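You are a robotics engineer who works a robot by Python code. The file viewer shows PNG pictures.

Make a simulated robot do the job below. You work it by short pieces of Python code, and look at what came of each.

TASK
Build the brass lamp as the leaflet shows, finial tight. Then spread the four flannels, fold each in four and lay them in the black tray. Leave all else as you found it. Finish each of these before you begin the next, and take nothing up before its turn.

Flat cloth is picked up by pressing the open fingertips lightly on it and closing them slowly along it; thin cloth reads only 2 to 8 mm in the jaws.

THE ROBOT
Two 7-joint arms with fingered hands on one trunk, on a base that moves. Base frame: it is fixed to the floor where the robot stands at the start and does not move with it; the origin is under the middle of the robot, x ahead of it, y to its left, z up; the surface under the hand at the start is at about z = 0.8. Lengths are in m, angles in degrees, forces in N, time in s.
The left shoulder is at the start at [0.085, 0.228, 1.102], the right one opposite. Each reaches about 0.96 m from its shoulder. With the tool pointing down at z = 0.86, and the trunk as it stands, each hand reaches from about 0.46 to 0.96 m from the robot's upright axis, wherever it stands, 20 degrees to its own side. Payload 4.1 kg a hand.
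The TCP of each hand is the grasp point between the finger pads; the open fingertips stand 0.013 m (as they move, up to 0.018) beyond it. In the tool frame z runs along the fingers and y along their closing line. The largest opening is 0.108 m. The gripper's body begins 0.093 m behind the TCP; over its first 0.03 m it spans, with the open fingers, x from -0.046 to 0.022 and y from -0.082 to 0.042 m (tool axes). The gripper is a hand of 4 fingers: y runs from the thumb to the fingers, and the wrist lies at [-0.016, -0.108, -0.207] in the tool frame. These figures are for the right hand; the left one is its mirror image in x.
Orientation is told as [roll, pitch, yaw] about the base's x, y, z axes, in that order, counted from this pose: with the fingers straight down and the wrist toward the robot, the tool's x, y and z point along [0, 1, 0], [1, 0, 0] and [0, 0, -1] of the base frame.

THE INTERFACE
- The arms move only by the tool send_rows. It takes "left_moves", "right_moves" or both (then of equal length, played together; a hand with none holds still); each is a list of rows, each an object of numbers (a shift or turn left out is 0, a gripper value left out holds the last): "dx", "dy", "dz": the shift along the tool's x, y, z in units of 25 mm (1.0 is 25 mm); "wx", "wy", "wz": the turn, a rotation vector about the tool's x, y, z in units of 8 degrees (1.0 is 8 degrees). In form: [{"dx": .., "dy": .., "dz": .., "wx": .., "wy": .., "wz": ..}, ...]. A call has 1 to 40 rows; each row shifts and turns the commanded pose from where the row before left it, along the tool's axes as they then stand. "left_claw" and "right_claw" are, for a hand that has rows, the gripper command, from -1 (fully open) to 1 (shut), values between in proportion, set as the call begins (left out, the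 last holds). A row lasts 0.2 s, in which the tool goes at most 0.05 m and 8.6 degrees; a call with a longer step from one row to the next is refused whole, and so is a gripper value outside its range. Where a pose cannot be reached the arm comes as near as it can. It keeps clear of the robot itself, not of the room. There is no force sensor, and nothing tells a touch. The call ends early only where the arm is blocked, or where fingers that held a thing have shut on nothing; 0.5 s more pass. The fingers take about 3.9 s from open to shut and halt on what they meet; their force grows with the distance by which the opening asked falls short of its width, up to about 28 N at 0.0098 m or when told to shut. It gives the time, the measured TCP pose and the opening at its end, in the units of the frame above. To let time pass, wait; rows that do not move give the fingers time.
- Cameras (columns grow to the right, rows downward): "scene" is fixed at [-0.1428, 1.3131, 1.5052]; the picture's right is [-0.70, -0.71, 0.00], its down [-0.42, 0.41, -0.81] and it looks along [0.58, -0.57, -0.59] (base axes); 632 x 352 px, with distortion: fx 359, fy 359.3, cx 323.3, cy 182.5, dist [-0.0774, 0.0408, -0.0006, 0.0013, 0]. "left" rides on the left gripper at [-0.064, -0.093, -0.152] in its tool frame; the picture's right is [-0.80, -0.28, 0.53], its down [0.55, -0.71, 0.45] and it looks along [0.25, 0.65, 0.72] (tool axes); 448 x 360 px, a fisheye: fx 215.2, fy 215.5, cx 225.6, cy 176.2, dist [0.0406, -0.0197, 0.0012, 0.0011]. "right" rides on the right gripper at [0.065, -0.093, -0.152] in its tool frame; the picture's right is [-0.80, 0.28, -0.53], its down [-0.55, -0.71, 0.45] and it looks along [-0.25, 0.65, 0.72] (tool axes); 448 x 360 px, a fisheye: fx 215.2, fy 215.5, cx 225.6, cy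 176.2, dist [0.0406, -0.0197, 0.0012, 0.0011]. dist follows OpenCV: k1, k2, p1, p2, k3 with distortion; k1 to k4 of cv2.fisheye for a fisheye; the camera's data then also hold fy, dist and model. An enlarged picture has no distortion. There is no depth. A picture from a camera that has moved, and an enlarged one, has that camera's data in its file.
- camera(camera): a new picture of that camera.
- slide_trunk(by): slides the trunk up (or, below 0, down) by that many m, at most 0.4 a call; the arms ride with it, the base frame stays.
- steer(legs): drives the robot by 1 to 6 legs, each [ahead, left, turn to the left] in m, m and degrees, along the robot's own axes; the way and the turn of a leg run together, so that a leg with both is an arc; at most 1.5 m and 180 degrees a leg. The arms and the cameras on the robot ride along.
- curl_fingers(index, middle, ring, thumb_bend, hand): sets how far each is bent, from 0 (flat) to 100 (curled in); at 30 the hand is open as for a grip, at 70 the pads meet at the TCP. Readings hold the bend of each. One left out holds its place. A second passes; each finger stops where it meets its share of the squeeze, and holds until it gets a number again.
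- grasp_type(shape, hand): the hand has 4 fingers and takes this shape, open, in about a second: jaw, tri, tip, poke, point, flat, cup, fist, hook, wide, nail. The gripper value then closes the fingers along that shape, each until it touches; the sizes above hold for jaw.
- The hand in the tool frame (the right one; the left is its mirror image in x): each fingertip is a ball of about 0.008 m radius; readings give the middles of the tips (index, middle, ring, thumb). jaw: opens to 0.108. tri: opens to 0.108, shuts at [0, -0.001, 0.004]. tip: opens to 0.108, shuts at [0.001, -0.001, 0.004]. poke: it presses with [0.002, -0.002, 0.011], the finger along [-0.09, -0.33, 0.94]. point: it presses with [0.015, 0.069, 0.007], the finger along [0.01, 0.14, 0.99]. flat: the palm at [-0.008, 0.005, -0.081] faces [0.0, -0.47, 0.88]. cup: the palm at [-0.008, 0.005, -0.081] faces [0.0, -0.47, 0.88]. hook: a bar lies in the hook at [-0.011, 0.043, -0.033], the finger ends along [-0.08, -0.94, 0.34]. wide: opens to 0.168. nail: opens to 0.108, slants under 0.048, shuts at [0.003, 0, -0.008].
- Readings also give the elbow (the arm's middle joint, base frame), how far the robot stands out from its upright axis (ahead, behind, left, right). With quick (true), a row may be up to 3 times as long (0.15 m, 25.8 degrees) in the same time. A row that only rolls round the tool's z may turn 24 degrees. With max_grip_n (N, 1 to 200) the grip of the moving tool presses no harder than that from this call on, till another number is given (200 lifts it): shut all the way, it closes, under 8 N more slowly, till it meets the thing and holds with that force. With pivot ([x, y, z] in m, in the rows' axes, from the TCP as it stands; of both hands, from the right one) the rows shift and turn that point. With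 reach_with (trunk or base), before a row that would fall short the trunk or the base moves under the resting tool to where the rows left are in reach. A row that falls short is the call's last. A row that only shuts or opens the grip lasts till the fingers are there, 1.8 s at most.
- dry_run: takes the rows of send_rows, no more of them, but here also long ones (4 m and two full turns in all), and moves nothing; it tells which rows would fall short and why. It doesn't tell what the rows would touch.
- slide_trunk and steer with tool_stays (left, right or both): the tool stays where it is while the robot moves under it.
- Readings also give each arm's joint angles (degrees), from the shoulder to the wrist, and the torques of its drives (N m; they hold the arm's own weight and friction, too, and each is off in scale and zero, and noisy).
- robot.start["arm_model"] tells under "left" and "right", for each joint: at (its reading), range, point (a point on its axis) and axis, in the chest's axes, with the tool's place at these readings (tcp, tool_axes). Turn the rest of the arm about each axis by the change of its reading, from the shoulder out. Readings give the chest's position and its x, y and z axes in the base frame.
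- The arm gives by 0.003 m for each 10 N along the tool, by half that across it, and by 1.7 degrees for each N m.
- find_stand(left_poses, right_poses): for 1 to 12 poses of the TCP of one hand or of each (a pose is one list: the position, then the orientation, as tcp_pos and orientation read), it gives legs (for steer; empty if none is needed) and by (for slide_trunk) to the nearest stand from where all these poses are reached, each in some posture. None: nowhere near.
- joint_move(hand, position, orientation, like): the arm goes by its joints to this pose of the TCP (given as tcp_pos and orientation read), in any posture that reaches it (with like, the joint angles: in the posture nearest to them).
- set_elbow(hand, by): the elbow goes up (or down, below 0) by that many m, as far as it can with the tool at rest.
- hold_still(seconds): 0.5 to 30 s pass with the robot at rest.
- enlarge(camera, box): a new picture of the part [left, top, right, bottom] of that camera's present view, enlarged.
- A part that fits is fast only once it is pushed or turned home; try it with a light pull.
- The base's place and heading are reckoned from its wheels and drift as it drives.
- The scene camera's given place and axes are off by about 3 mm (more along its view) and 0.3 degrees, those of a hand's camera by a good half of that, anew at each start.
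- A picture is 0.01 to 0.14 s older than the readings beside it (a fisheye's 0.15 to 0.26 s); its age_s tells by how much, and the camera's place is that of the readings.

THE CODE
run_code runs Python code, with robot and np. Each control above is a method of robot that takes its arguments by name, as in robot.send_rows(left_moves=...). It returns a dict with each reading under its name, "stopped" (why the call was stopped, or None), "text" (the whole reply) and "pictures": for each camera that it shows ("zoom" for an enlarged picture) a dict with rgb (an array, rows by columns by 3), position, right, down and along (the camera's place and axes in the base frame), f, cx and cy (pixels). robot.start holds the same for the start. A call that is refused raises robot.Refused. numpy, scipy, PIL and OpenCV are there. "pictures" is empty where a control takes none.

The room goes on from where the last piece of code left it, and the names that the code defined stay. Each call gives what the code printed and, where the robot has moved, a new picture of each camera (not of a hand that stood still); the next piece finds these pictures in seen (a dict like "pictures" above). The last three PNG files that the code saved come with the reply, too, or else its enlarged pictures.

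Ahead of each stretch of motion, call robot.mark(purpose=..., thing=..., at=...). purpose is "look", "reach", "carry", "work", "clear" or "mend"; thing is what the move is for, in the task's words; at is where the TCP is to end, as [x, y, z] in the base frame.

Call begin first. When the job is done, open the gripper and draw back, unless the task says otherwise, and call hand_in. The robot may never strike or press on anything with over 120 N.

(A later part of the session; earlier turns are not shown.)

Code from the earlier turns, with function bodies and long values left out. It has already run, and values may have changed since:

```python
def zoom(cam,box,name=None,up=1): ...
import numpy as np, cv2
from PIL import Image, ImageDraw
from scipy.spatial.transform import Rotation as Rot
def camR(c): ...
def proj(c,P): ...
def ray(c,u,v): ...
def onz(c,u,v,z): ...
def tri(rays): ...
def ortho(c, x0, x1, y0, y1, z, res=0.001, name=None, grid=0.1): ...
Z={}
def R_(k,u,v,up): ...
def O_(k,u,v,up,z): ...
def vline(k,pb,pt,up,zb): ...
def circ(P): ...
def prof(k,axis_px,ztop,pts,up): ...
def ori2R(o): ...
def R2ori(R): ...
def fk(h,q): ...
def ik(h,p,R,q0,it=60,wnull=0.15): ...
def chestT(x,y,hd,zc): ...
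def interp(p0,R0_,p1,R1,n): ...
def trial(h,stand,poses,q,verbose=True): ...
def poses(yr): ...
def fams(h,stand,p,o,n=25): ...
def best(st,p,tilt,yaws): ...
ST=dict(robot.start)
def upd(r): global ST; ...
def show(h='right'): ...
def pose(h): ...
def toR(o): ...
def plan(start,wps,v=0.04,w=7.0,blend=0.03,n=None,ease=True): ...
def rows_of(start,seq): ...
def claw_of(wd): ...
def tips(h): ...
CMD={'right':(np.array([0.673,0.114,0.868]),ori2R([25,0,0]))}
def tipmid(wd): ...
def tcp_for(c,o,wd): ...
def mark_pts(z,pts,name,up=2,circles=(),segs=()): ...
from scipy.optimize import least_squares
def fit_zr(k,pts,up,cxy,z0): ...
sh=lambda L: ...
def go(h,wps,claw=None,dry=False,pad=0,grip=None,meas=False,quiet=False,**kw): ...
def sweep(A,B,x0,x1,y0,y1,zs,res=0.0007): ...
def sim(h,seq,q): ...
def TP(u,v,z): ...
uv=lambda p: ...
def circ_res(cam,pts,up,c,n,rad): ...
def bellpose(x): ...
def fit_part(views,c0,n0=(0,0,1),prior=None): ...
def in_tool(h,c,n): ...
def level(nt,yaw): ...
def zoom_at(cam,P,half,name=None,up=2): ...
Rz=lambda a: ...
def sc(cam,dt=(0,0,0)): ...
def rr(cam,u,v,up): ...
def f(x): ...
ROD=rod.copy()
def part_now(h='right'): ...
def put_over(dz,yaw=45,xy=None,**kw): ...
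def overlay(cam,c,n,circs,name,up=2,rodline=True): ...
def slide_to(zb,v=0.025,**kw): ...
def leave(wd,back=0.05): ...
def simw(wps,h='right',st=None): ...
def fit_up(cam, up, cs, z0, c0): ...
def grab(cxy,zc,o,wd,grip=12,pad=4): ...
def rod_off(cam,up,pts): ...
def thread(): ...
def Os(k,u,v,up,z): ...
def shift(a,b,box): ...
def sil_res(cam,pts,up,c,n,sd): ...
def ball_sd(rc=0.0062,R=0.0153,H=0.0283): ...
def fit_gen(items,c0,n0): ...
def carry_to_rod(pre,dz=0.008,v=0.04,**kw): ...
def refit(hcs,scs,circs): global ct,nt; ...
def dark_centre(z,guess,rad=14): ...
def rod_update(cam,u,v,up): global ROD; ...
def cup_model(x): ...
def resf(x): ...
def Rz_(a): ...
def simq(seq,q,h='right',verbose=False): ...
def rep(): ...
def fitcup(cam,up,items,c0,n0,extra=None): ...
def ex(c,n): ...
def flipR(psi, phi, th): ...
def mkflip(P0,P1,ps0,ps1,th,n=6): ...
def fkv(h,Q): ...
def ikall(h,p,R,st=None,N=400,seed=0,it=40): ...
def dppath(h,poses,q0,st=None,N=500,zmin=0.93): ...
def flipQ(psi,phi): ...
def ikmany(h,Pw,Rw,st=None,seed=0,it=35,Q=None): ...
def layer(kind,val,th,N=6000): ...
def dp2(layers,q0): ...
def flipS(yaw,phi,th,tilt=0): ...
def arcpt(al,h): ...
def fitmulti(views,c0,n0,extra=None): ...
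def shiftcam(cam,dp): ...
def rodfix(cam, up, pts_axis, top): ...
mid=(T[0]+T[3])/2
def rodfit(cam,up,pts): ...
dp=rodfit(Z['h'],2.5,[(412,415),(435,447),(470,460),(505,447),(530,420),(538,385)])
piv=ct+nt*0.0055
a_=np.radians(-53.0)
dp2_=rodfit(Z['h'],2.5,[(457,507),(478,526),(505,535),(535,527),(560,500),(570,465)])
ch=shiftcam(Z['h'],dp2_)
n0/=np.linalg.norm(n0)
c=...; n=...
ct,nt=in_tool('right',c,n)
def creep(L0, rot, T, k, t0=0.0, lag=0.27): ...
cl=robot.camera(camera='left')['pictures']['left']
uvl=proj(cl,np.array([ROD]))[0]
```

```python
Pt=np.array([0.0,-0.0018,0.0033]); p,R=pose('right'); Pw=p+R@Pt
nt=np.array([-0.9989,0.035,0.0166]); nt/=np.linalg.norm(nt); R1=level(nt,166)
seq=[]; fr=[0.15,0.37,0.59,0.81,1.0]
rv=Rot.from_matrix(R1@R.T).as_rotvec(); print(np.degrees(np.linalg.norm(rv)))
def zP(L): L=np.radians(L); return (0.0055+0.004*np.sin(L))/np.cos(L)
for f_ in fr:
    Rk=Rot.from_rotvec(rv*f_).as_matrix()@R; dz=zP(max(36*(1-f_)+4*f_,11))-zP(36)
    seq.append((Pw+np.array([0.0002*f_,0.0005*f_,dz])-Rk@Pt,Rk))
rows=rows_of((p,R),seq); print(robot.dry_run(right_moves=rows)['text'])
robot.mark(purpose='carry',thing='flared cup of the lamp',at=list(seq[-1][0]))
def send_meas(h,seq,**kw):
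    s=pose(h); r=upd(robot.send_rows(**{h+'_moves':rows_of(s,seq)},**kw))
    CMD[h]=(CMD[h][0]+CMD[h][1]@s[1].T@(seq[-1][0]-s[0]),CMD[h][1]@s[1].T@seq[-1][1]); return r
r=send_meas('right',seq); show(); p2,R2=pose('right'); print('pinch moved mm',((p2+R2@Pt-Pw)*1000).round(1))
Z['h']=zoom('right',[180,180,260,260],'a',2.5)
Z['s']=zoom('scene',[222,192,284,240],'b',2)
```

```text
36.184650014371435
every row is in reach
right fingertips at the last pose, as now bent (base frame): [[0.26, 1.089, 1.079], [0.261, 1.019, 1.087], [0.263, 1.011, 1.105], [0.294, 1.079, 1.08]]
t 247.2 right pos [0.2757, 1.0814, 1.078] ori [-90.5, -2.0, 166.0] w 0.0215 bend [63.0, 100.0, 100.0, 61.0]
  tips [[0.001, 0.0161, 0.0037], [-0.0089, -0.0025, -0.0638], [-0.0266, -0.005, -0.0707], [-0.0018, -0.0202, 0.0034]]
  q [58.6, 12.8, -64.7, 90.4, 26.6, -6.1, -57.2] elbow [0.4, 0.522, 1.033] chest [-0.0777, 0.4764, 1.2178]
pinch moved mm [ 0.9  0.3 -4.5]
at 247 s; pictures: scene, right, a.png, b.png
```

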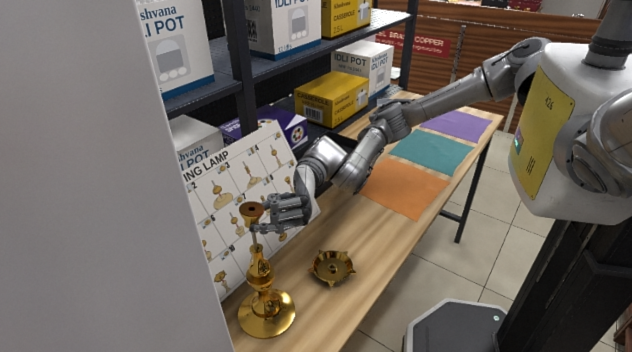

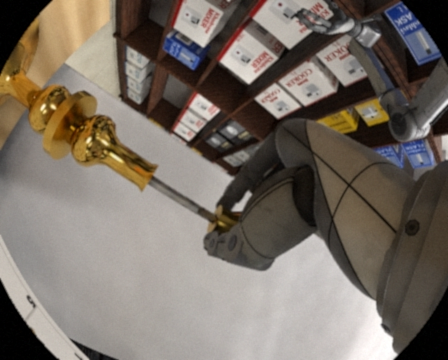

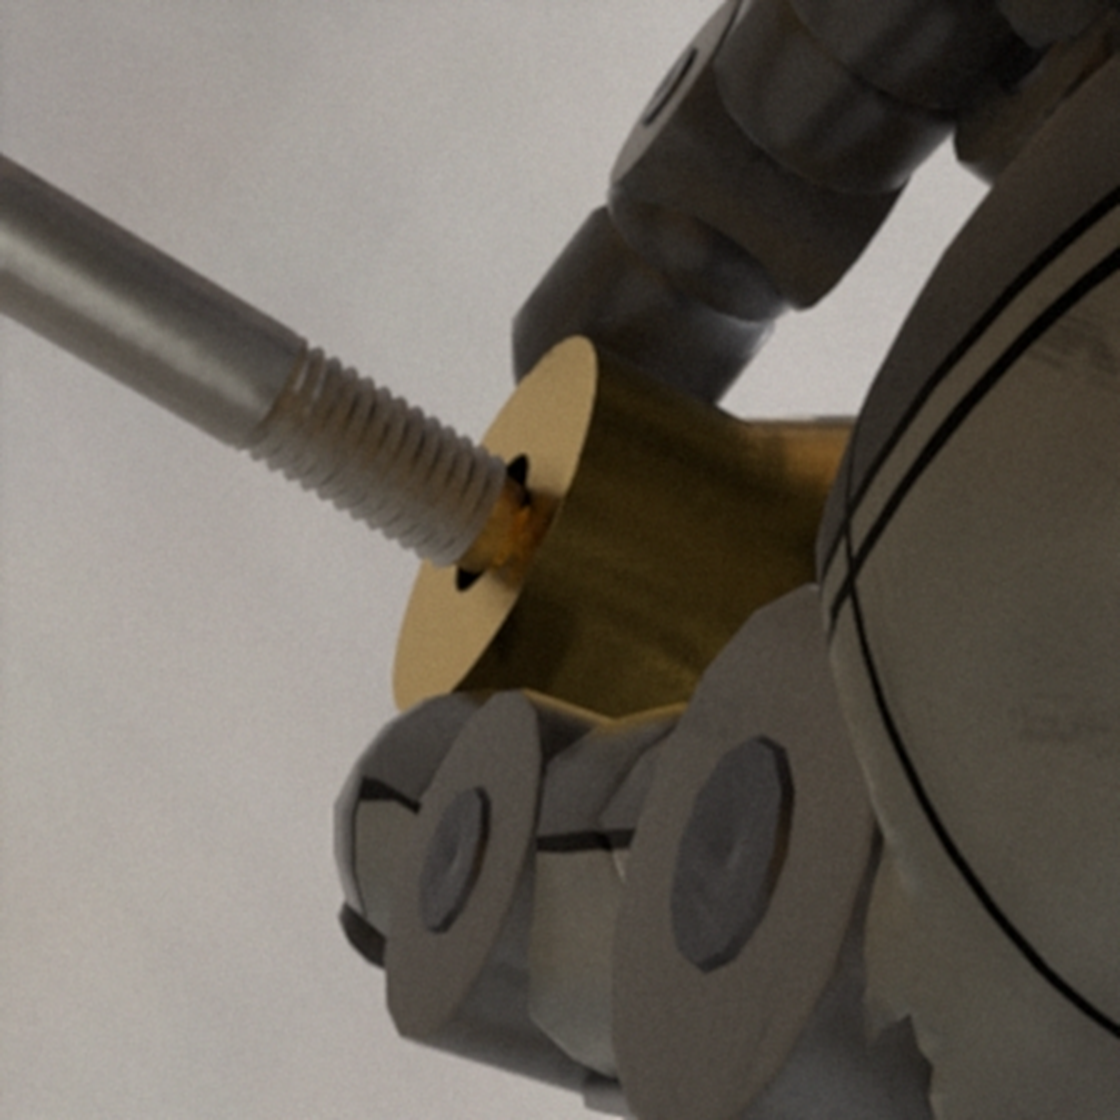

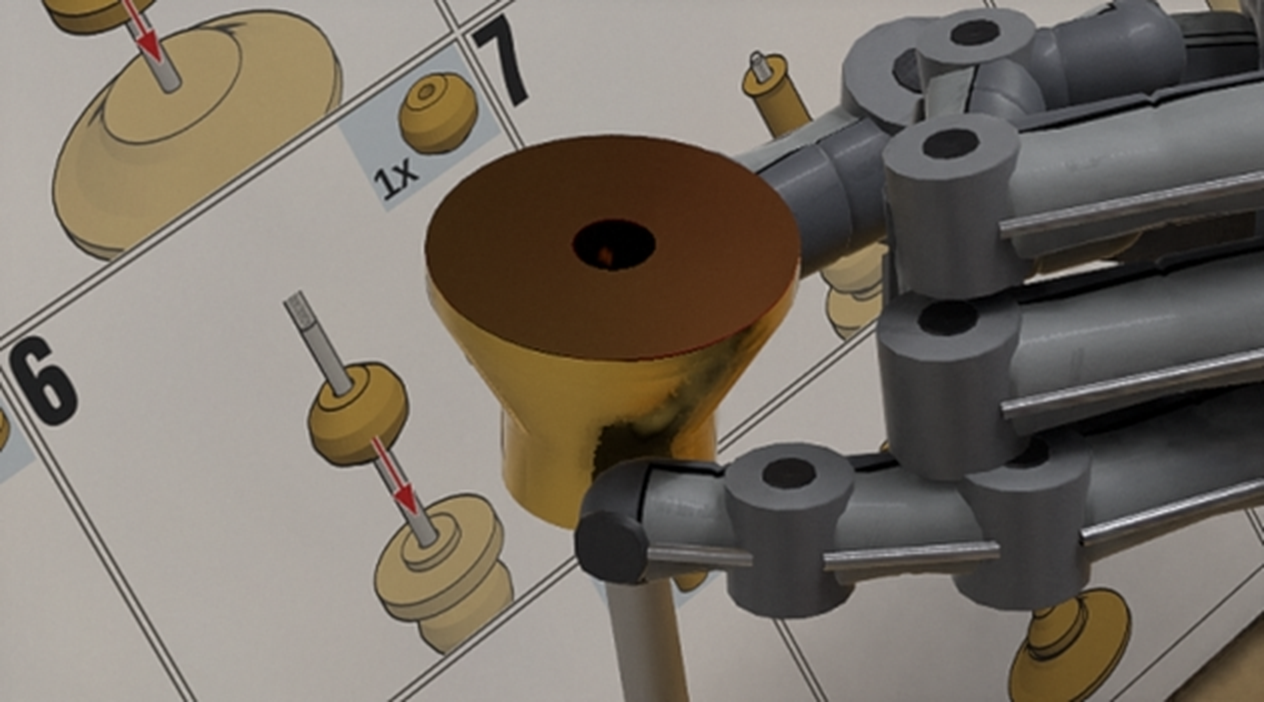

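```python
print('rod in scene, lateral mm',rod_off(sc(Z['s']),2,[(642,600),(655,690)]))
print('rod in hand, lateral mm',rod_off(Z['h'],2.5,[(0,235),(275,395),(476,514)]))
dp3=rodfix(Z['h'],2.5,None,(486,520)); print('dp',dp3*1000)
ch=shiftcam(Z['h'],dp3)
n0=np.array([0,-0.1,1.]); n0/=np.linalg.norm(n0)
def contact(c,n):
    E=ROD+0.0035*np.r_[n[:2],0]/np.linalg.norm(n[:2]); return [5000*((E-c)@n)]
c,n=fitmulti([(ch,2.5,[(0,0.0047,[(522,455),(461,590),(529,490),(482,574)]),(0,0.013,[(392,680),(580,336),(597,380),(422,562),(482,440),(490,640),(560,510),(540,362)])],0),
  (sc(Z['s']),2,[(0.034,0,[(614,244)]),(0.034,0.0222,[(426,247),(801,248),(615,134),(615,360),(480,325),(750,168)]),(0,0.013,[(503,475),(540,515),(718,440)])],0)],ROD+[0,0.001,0.001],n0,contact)
print('c-rod mm',((c-ROD)*1000).round(1),n,'lean',np.degrees(np.arccos(n[2])),'pivot-rod',((c+n*0.0055-ROD)*1000).round(1)); ct,nt=in_tool('right',c,n); print(ct,nt)
overlay(ch,c,n,[(0,0.013),(0,0.0047)],'a',2.5)
overlay(sc(Z['s']),c,n,[(0,0.013),(0.034,0.0047),(0.034,0.0222)],'b',2)
```

```text
rod in scene, lateral mm [-0.4, -0.6]
rod in hand, lateral mm [2.7, 2.8, 2.9]
dp [-2.4488 -2.0673  3.3678]
shift [] res [ 0.1  3.   3.4  0.3  4.2  4.6  2.6  2.2  1.7  2.3  2.5  1.4 -0.6 -0.1
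  2.   0.7  0.6  0.9  5.4  1.2  7.   2.2  0.8 -2.4]
c-rod mm [-0.6  1.3  1. ] [-0.0356 -0.1017  0.9942] lean 6.185198949079616 pivot-rod [-0.8  0.7  6.4]
[0.0016 0.0007 0.0008] [-0.9941  0.0446 -0.0986]
at 247 s; pictures: a.png, b.png
```

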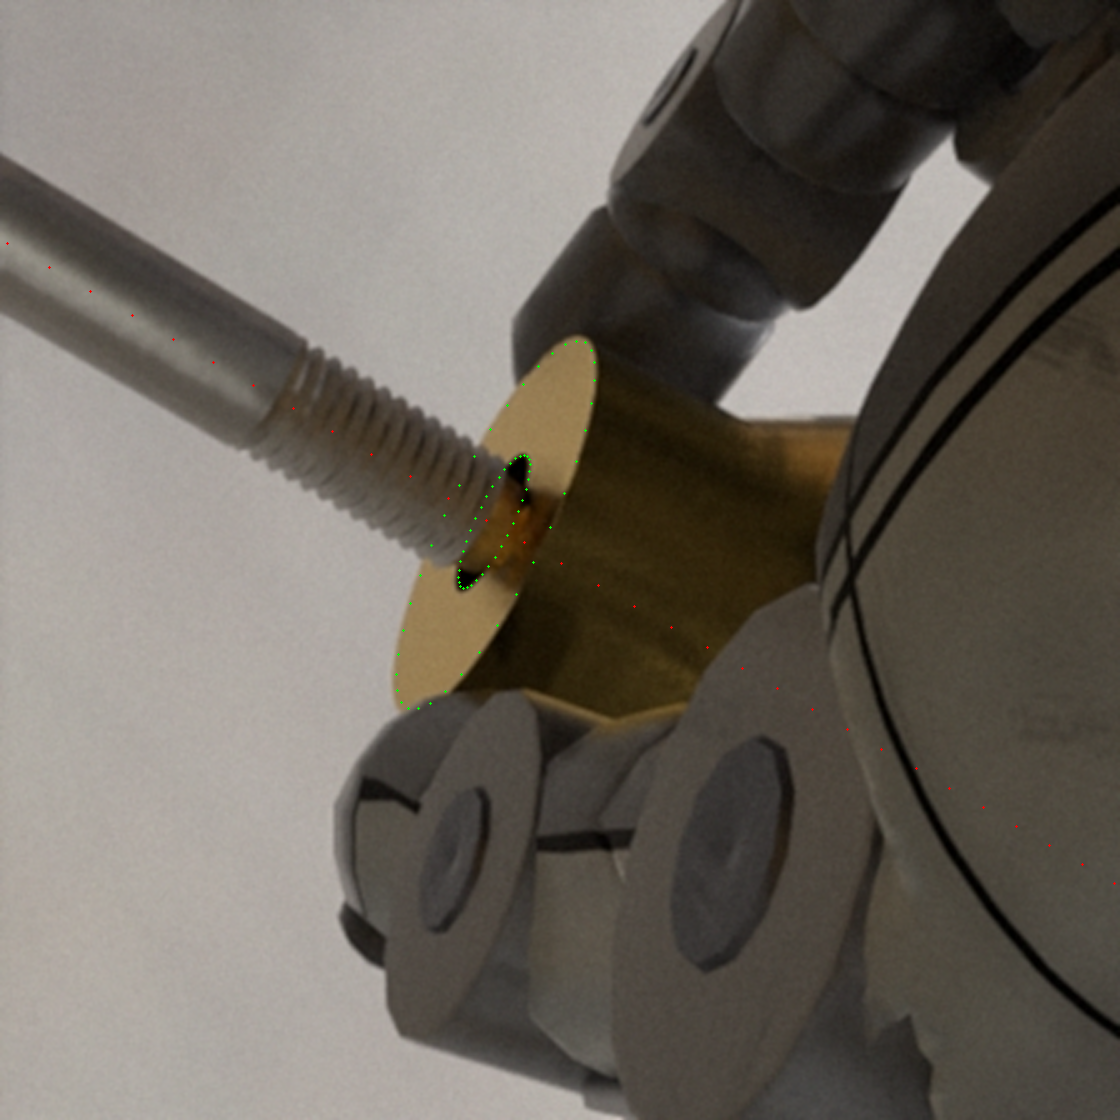

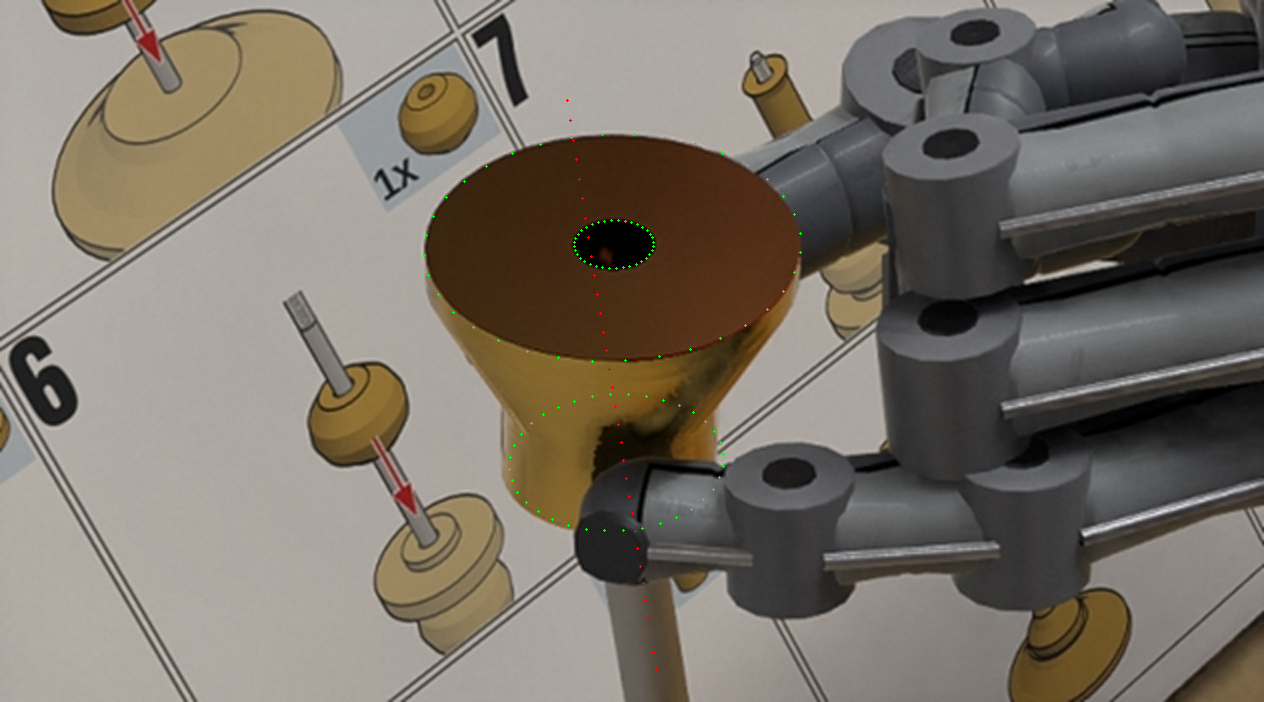

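```python
p,R=pose('right'); Pw=p+R@Pt; e0=(p-CMD['right'][0])
R1=level(np.array([-0.993,0.04,-0.11]),166); rv=Rot.from_matrix(R1@R.T).as_rotvec()
seq=[]
for f_,dz in ((0.7,0.0),(1,-0.001),(1,-0.0025),(1,-0.004)):
    Rk=Rot.from_rotvec(rv*f_).as_matrix()@R; seq.append((Pw+np.array([0.0004*f_,-0.0009*f_,dz])-Rk@Pt,Rk))
r=send_meas('right',seq); p2,R2=pose('right'); print('pinch moved mm',((p2+R2@Pt-Pw)*1000).round(1),'w',ST['right_width'],ST['right_fingertips'],ST['right_joint torques'])
Z['h']=zoom('right',[180,180,260,260],'a',2)
Z['s']=zoom('scene',[222,192,284,240],'b',2)
```

```text
pinch moved mm [-0.3 -0.5 -2.7] w 0.0218 [[0.001, 0.0161, 0.0037], [-0.0089, -0.0025, -0.0638], [-0.0266, -0.005, -0.0707], [-0.001, -0.0208, 0.0017]] [22.19, 1.05, 11.47, 3.63, -1.07, 1.64, -0.03]
at 249 s; pictures: scene, right, a.png, b.png
```

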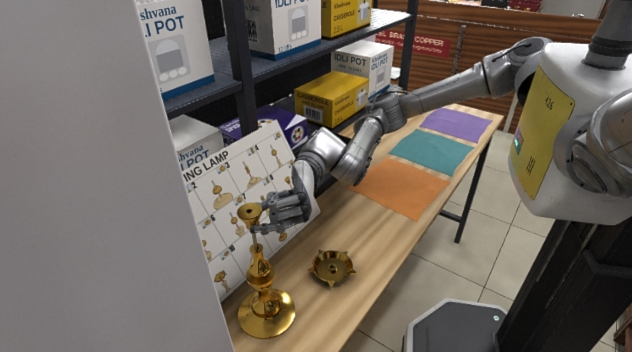

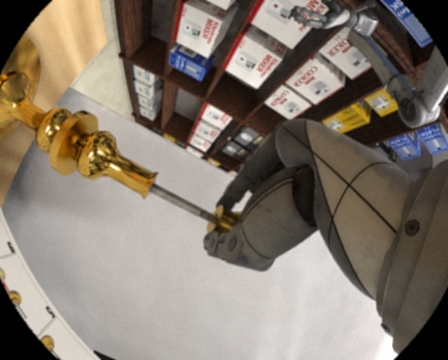

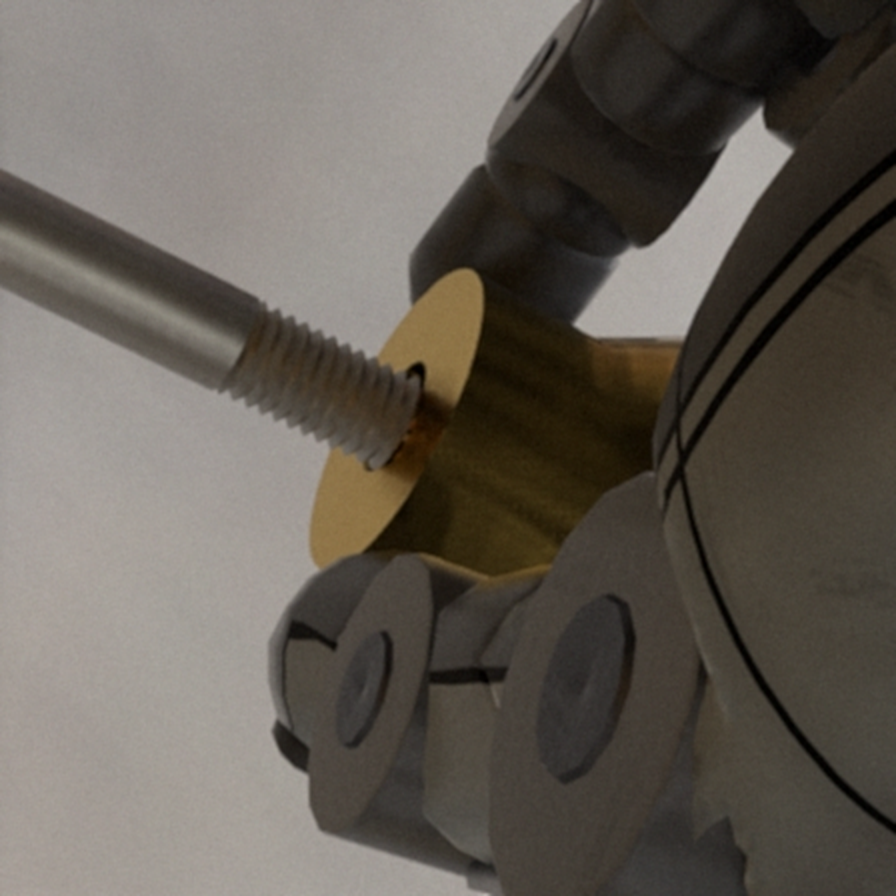

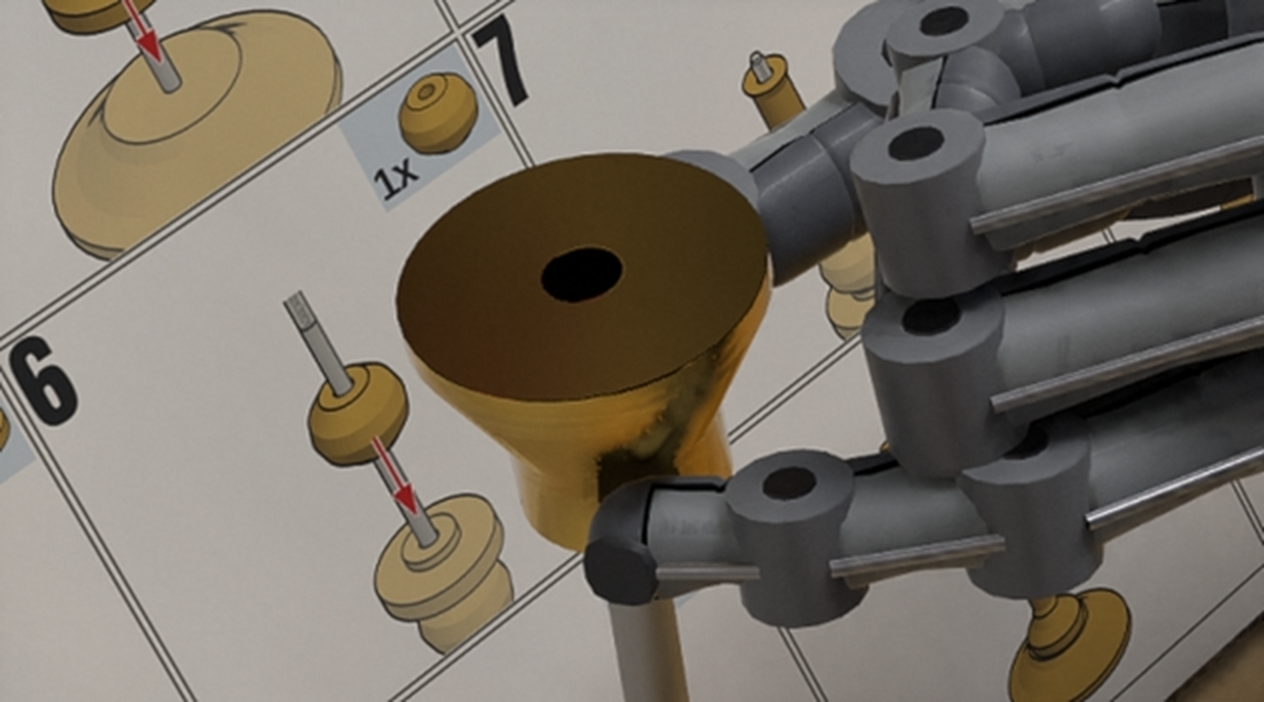

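```python
p,R=pose('right'); pz=p[2]
r=send_meas('right',[(p+[0.0002*k,0,-dz],R) for k,dz in zip((1,2,2,2),(0.002,0.0045,0.007,0.009))]); mv=pose('right')[0][2]-pz; print('moved',mv,ST['right_width'])
Z['h']=zoom('right',[180,180,260,260],'a',2)
if mv<-0.0075:
    p,R=pose('right'); zb=ROD[2]+0.001-0.0027+mv; print('bottom now',zb)
    robot.mark(purpose='carry',thing='flared cup of the lamp',at=list(p+[0,0,1.0145-zb]))
    r=go('right',[(p+[0,0,1.0145-zb],R)],meas=True,v=0.012,quiet=True); show()
    Z['h']=zoom('right',[180,180,260,260],'b',2)
Z['s']=zoom('scene',[222,205,296,265],'c',2)
```

```text
moved -0.009300000000000086 0.0216
bottom now 1.0644618005017072
err mm [ 1.1 -1.2  0.8] deg [-0.02  0.    0.11] torq [22.6, 0.33, 10.73, 3.97, -0.98, 1.56, 0.0]
t 252.2 right pos [0.2758, 1.0809, 1.0168] ori [-83.8, -2.2, 166.1] w 0.0216 bend [63.0, 100.0, 100.0, 61.0]
  tips [[0.001, 0.0161, 0.0037], [-0.0089, -0.0025, -0.0638], [-0.0266, -0.005, -0.0707], [-0.0007, -0.0203, 0.0035]]
  q [58.7, 13.3, -69.6, 87.5, 29.5, -5.0, -55.2] elbow [0.401, 0.519, 1.032] chest [-0.0779, 0.4764, 1.2179]
at 252 s; pictures: scene, right, a.png, b.png, c.png
```

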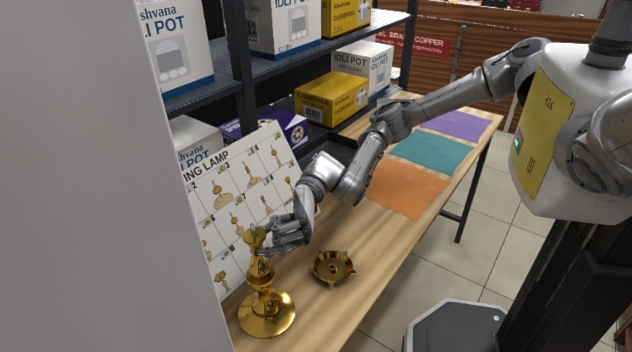

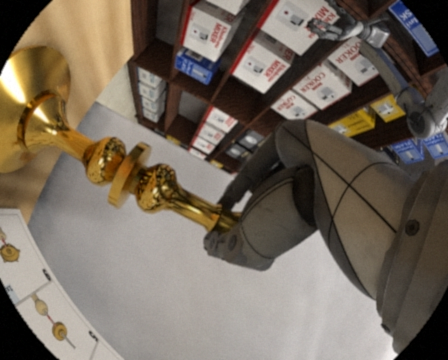

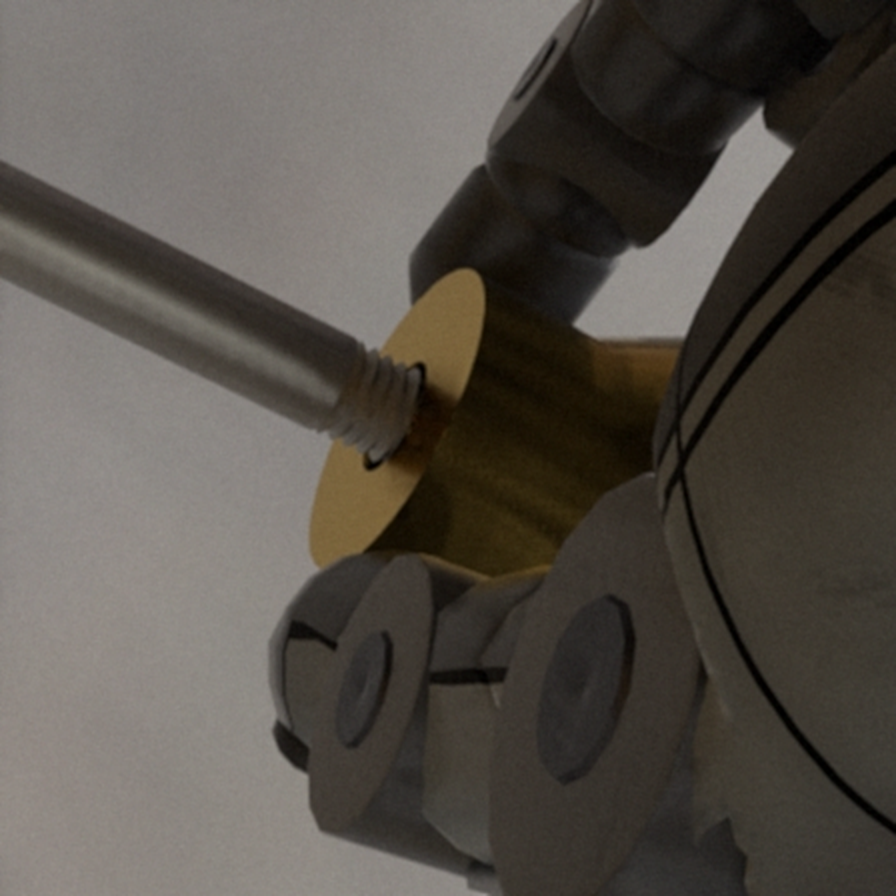

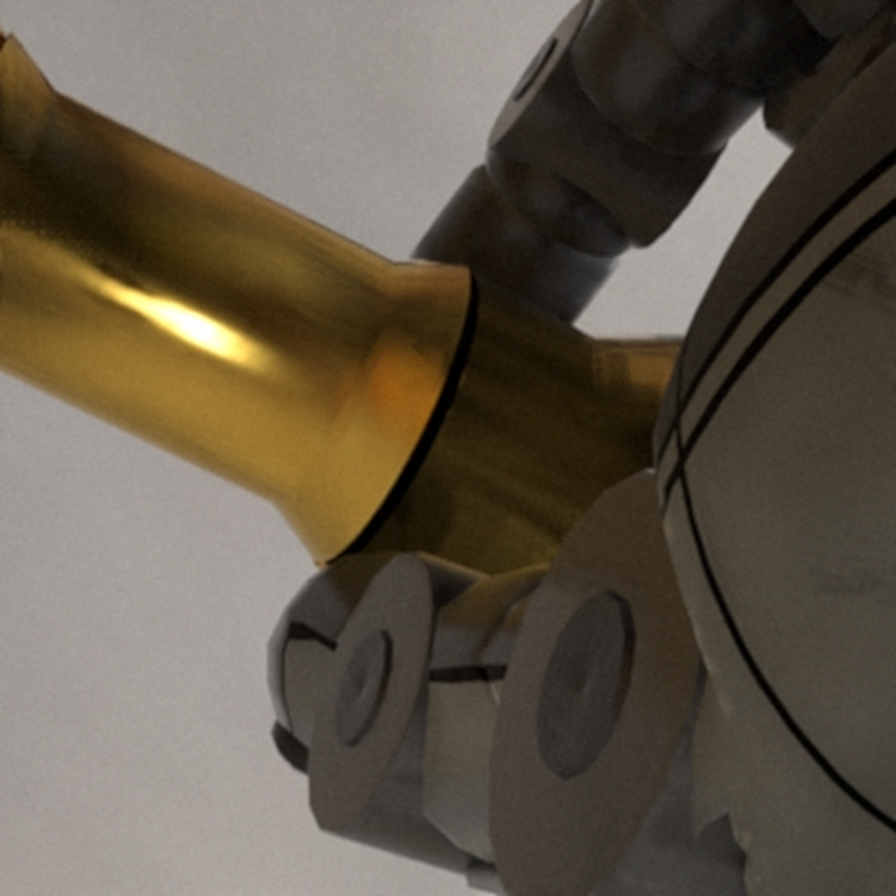

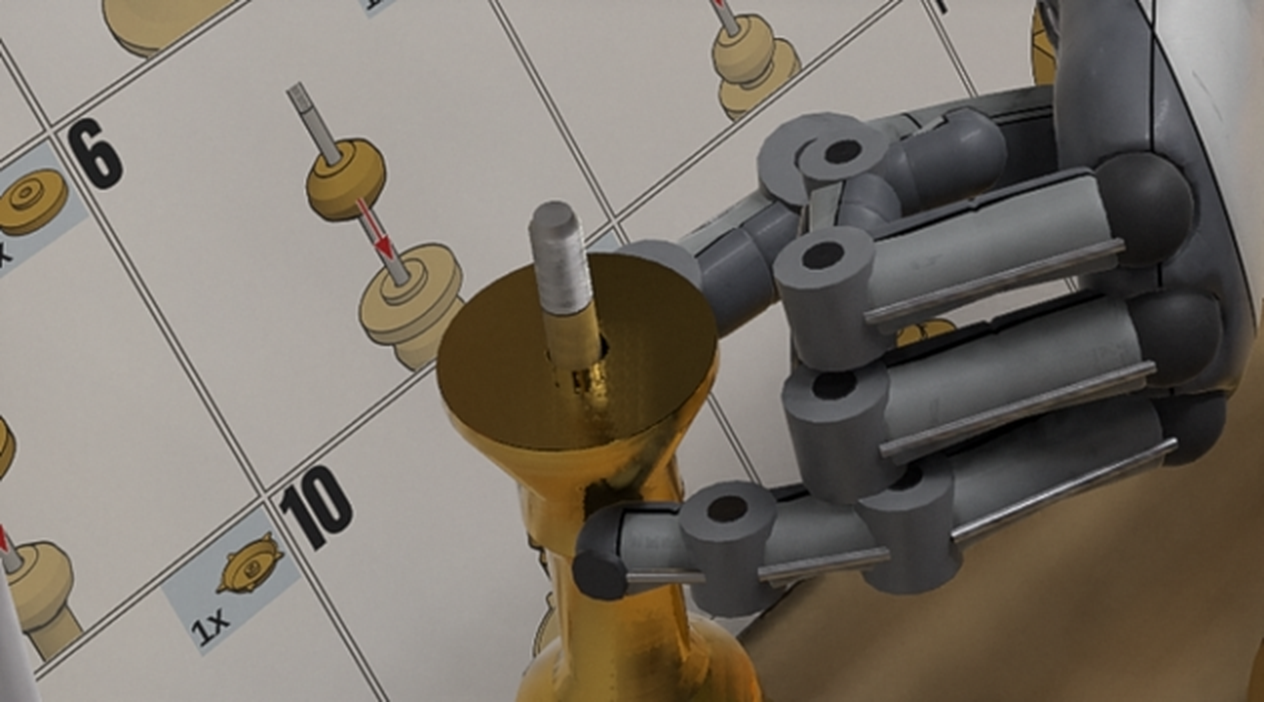

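```python
p,R=CMD['right']
robot.mark(purpose='clear',thing='flared cup of the lamp',at=list(p-R[:,2]*0.08))
go('right',[(p,None)],claw=claw_of(0.046),quiet=True); print(ST['right_width'])
Z['s']=zoom('scene',[222,205,296,265],'a',2)
Z['dish']=zoom('scene',[300,240,364,292],'b',2)
print(rod_off(sc(Z['s']),2,[(552,212),(575,340)]), (proj(sc(Z['s']),np.array([ROD]))+0.5)*2-0.5)
```

```text
err mm [ 1.2 -1.4  1.4] deg [-0.02  0.    0.11] torq [20.68, 0.18, 9.8, 3.66, -0.82, 1.19, 0.06]
0.0458
[-0.7, -0.3] [[557.2925 216.5322]]
at 254 s; pictures: scene, right, a.png, b.png
```

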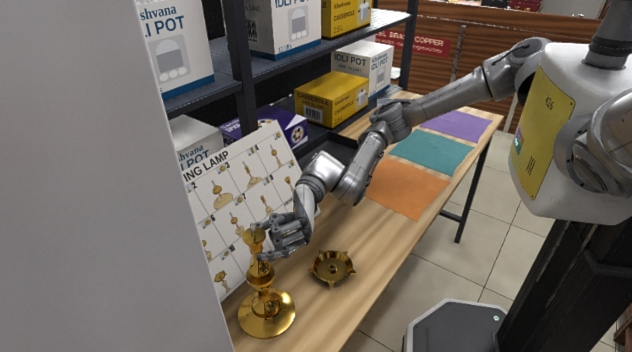

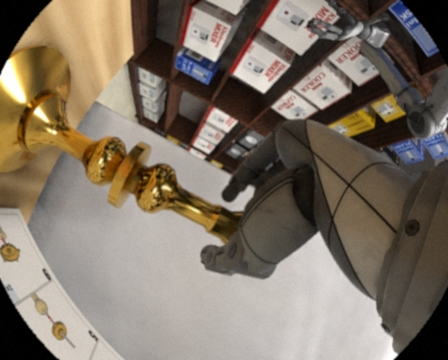

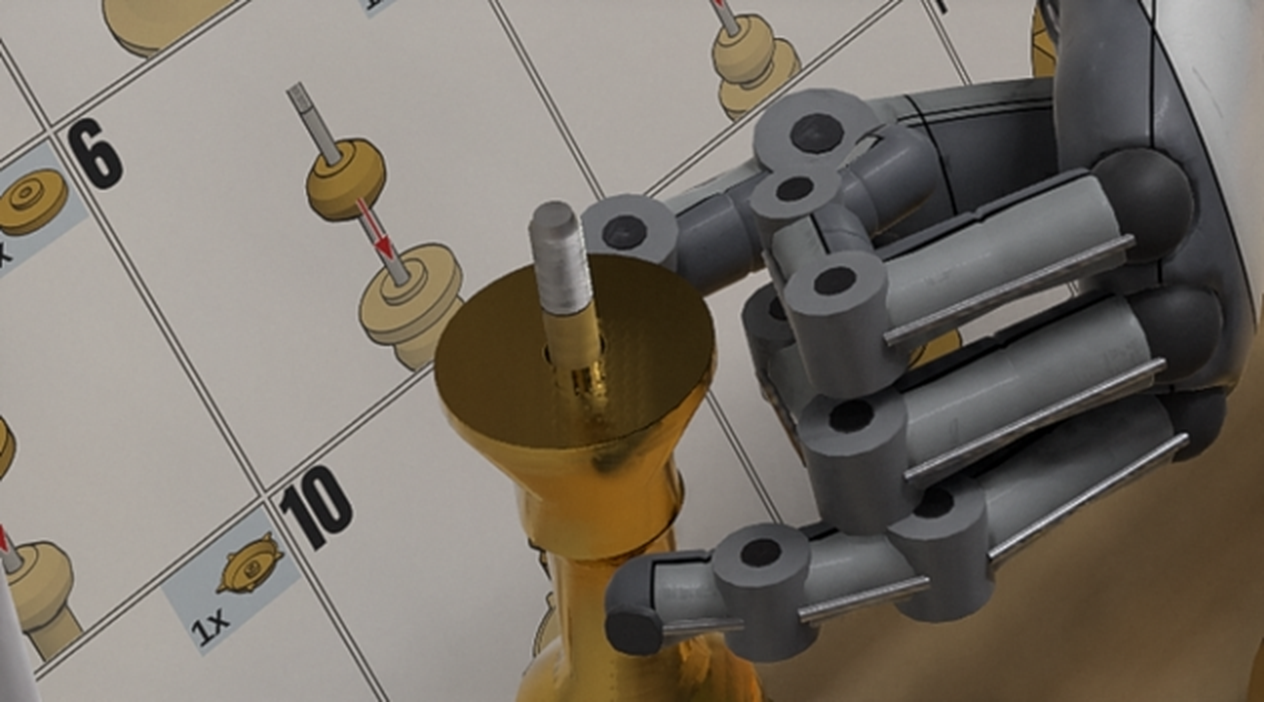

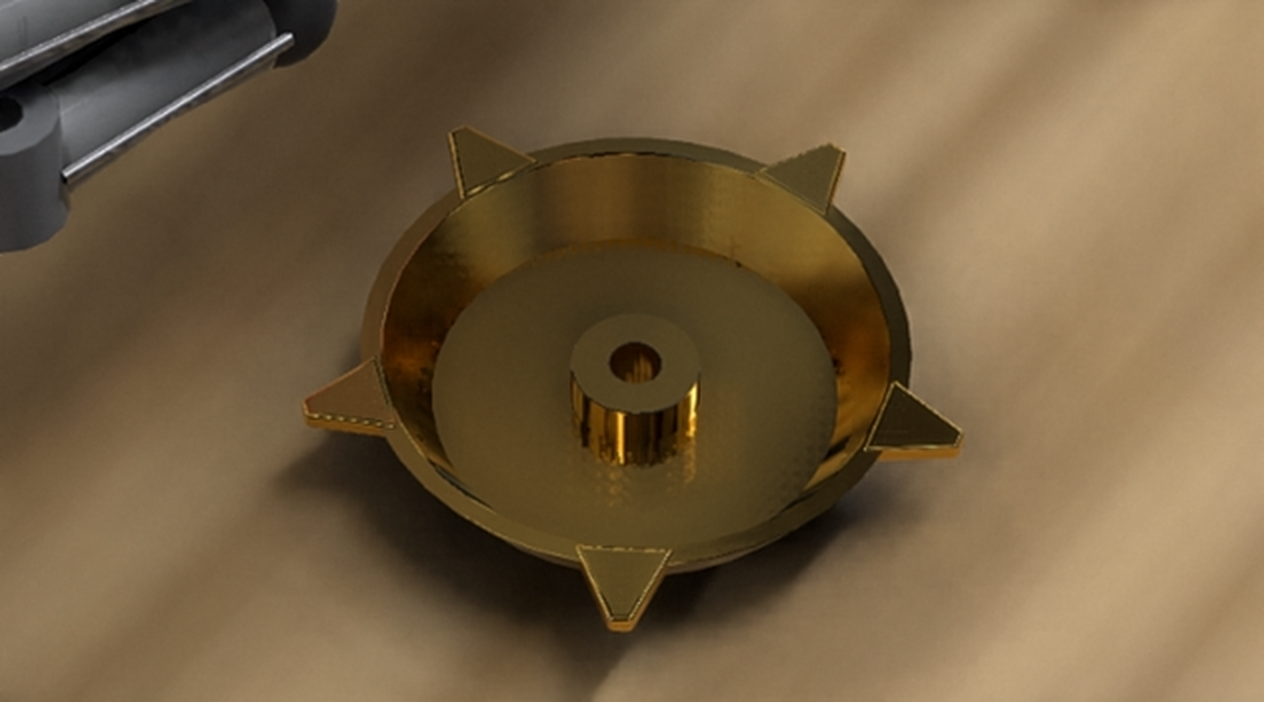

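```python
p,R=CMD['right']; q0=np.array(ST['right_joint angles']); DISH=np.array([0.2626,0.882,0.8195])
back=p-R[:,2]*0.09+[0,0,0.0]
for yaw in (150,120,90,60,40):
    W=[(back,None),(DISH+[0,0,0.07],[0,0,yaw]),(DISH,[0,0,yaw]),(DISH+[0,0,0.28],[0,0,yaw]),(ROD+[0,0,0.028],[0,0,yaw])]
    r=go('right',W,dry=True)
    seq=plan(CMD['right'],W); out=simq(seq,q0)
    print(yaw,'minmargin',round(min(x[2] for x in out)),'maxerr %.3f'%max(x[1] for x in out))
    for k in list(range(0,len(out),6))+[len(out)-1]: print('  ',k,out[k][0].round(),out[k][3].round(2),out[k][4].round(2))
```

```text
30 rows: right hand would fall short: row 29, 30 (row 29: the arm would meet the robot's body; short by 0.004 m and 0.0 degrees; no clear posture reaches the last pose from here; it does with the base 0.1 m ahead and 0.0 to the left; it does with the tool turned by [29.0, 8.0, 0.0] degrees about the base axes; with reach_with the robot looks for a place from which the rows are in reach)
right fingertips at the last pose, as now bent (base frame): [[0.25, 1.095, 1.099], [0.285, 1.086, 1.156], [0.296, 1.099, 1.164], [0.305, 1.067, 1.101]]
150 minmargin 13 maxerr 0.022
   0 [ 57.  14. -69.  90.  28.  -7. -55.] [0.4  0.51 1.03] [0.33 0.84 1.05]
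   6 [ 57.  25. -70. 112.  40. -34. -40.] [0.44 0.45 1.05] [0.31 0.77 1.1 ]
   12 [ 69.  25. -72. 104.  80. -51. -34.] [0.46 0.49 1.12] [0.35 0.81 1.11]
   18 [ 70.  22. -70.  96.  93. -61. -35.] [0.45 0.51 1.12] [0.36 0.84 1.1 ]
   24 [ 86.  23. -57.  92. 107. -73. -29.] [0.45 0.54 1.24] [0.37 0.87 1.31]
   29 [ 99. -10. -36.  29.  90. -86. -58.] [0.28 0.69 1.26] [0.37 1.02 1.3 ]
31 rows: every row is in reach
right fingertips at the last pose, as now bent (base frame): [[0.262, 1.107, 1.099], [0.288, 1.081, 1.156], [0.304, 1.087, 1.164], [0.295, 1.055, 1.101]]
120 minmargin 23 maxerr 0.000
   0 [ 57.  14. -69.  90.  28.  -7. -55.] [0.4  0.51 1.03] [0.33 0.84 1.05]
   6 [ 46.  18. -62. 113.  27. -40. -37.] [0.39 0.45 0.98] [0.29 0.75 1.09]
   12 [ 50.  17. -59. 112.  43. -64. -11.] [0.4  0.47 1.  ] [0.3  0.77 1.11]
   18 [ 52.  18. -63. 103.  56. -65.  -1.] [0.41 0.47 1.01] [0.33 0.8  1.06]
   24 [ 75.  25. -54. 111.  78. -74.  12.] [0.47 0.51 1.17] [0.33 0.8  1.29]
   30 [ 95.   0. -56.  53.  90. -67. -16.] [0.34 0.66 1.25] [0.34 1.   1.31]
   30 [ 95.   0. -56.  53.  90. -67. -16.] [0.34 0.66 1.25] [0.34 1.   1.31]
33 rows: every row is in reach
right fingertips at the last pose, as now bent (base frame): [[0.277, 1.111, 1.1], [0.287, 1.076, 1.157], [0.304, 1.073, 1.165], [0.28, 1.049, 1.101]]
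90 minmargin 26 maxerr 0.000
   0 [ 57.  14. -69.  90.  28.  -7. -55.] [0.4  0.51 1.03] [0.33 0.84 1.05]
   6 [ 37.  11. -58. 112.  15. -41. -38.] [0.34 0.45 0.93] [0.27 0.75 1.07]
   12 [ 35.   5. -54. 114.  13. -70.  -7.] [0.31 0.47 0.92] [0.25 0.75 1.1 ]
   18 [ 39.   8. -55. 108.  26. -82.  23.] [0.33 0.47 0.94] [0.28 0.77 1.07]
   24 [ 60.  16. -55. 117.  44. -88.  39.] [0.42 0.51 1.05] [0.28 0.77 1.21]
   30 [ 87.  11. -61.  86.  63. -72.  37.] [0.4  0.6  1.22] [0.29 0.91 1.31]
   32 [ 93.   3. -63.  68.  68. -66.  29.] [0.36 0.64 1.24] [0.29 0.97 1.31]
35 rows: every row is in reach
right fingertips at the last pose, as now bent (base frame): [[0.293, 1.107, 1.099], [0.284, 1.071, 1.156], [0.297, 1.06, 1.164], [0.264, 1.051, 1.101]]
60 minmargin 3 maxerr 0.000
   0 [ 57.  14. -69.  90.  28.  -7. -55.] [0.4  0.51 1.02] [0.33 0.84 1.05]
   6 [ 31.   6. -55. 110.   6. -38. -40.] [0.29 0.44 0.9 ] [0.25 0.74 1.05]
   12 [ 24.  -5. -54. 110. -12. -65.  -6.] [0.22 0.47 0.88] [0.2  0.74 1.07]
   18 [ 30.  -6. -52. 107.  -6. -92.  29.] [0.23 0.5  0.9 ] [0.21 0.77 1.1 ]
   24 [  40.   -0.  -54.  109.    8. -101.   48.] [0.3  0.51 0.94] [0.22 0.78 1.13]
   30 [ 80.  12. -58. 106.  46. -99.  72.] [0.41 0.58 1.17] [0.23 0.84 1.31]
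   34 [ 96.   1. -68.  69.  57. -77.  65.] [0.34 0.66 1.25] [0.24 0.98 1.31]
37 rows: every row is in reach
right fingertips at the last pose, as now bent (base frame): [[0.301, 1.1, 1.099], [0.28, 1.069, 1.156], [0.289, 1.054, 1.164], [0.255, 1.057, 1.101]]
40 minmargin 1 maxerr 0.069
   0 [ 57.  14. -69.  90.  28.  -7. -55.] [0.4  0.51 1.03] [0.33 0.84 1.05]
   6 [ 27.   3. -54. 109.   2. -35. -42.] [0.26 0.44 0.89] [0.24 0.74 1.04]
   12 [ 18. -10. -54. 106. -27. -57.  -4.] [0.16 0.47 0.87] [0.17 0.74 1.06]
   18 [ 26. -12. -55. 102. -25. -89.  32.] [0.19 0.51 0.89] [0.16 0.78 1.09]
   24 [ 28.  -8. -55.  97. -13. -98.  56.] [0.21 0.5  0.9 ] [0.19 0.8  1.05]
   30 [  49.  -22.  -33.  103.  -19. -114.   37.] [0.21 0.62 0.99] [0.21 0.8  1.28]
   36 [ 87. -16. -43.  56.  24. -97.  66.] [0.25 0.69 1.18] [0.2  1.   1.31]
   36 [ 87. -16. -43.  56.  24. -97.  66.] [0.25 0.69 1.18] [0.2  1.   1.31]
at 254 s; pictures: scene
```

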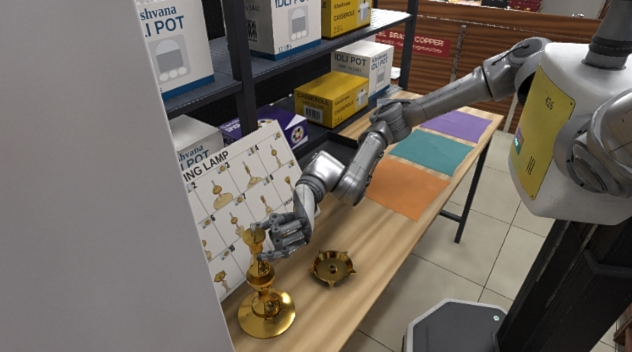

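```python
robot.mark(purpose='reach',thing='dish of the lamp',at=list(DISH+[0,0,0.06]))
r=go('right',[(back,None),(DISH+[0,0,0.06],[0,0,110])],v=0.035,blend=0.03,quiet=True)
upd(robot.grasp_type(shape='tri',hand='right')); show()
cr=robot.camera(camera='right')['pictures']['right']; uvd=proj(cr,np.array([DISH]))[0]; print(uvd)
Z['h']=zoom('right',[int(uvd[0])-45,int(uvd[1])-45,int(uvd[0])+45,int(uvd[1])+45],'a',2.5)
overlay(Z['h'],DISH,np.array([0,0,1.]),[(0,0.0047),(0,0.0115),(-0.014,0.0115)],'a',2.5,False)
```

```text
err mm [ 0.5 -0.8  0.4] deg [0.19 0.07 0.1 ] torq [17.57, -1.89, 7.29, 4.87, -0.92, 0.94, 0.0]
t 259.5 right pos [0.2632, 0.8812, 0.88] ori [0.0, -0.2, 110.1] w 0.1032 bend [30.0, 33.0, 95.0, 31.0]
  tips [[0.0094, 0.0616, 0.0041], [-0.0097, 0.0567, 0.0037], [-0.0275, -0.0075, -0.0597], [-0.007, -0.0613, 0.0021]]
  q [43.7, 12.2, -51.7, 109.1, 44.5, -79.3, 4.8] elbow [0.365, 0.469, 0.957] chest [-0.0782, 0.4758, 1.2168]
[192.809  235.4903]
at 260 s; pictures: scene, right, a.png
```

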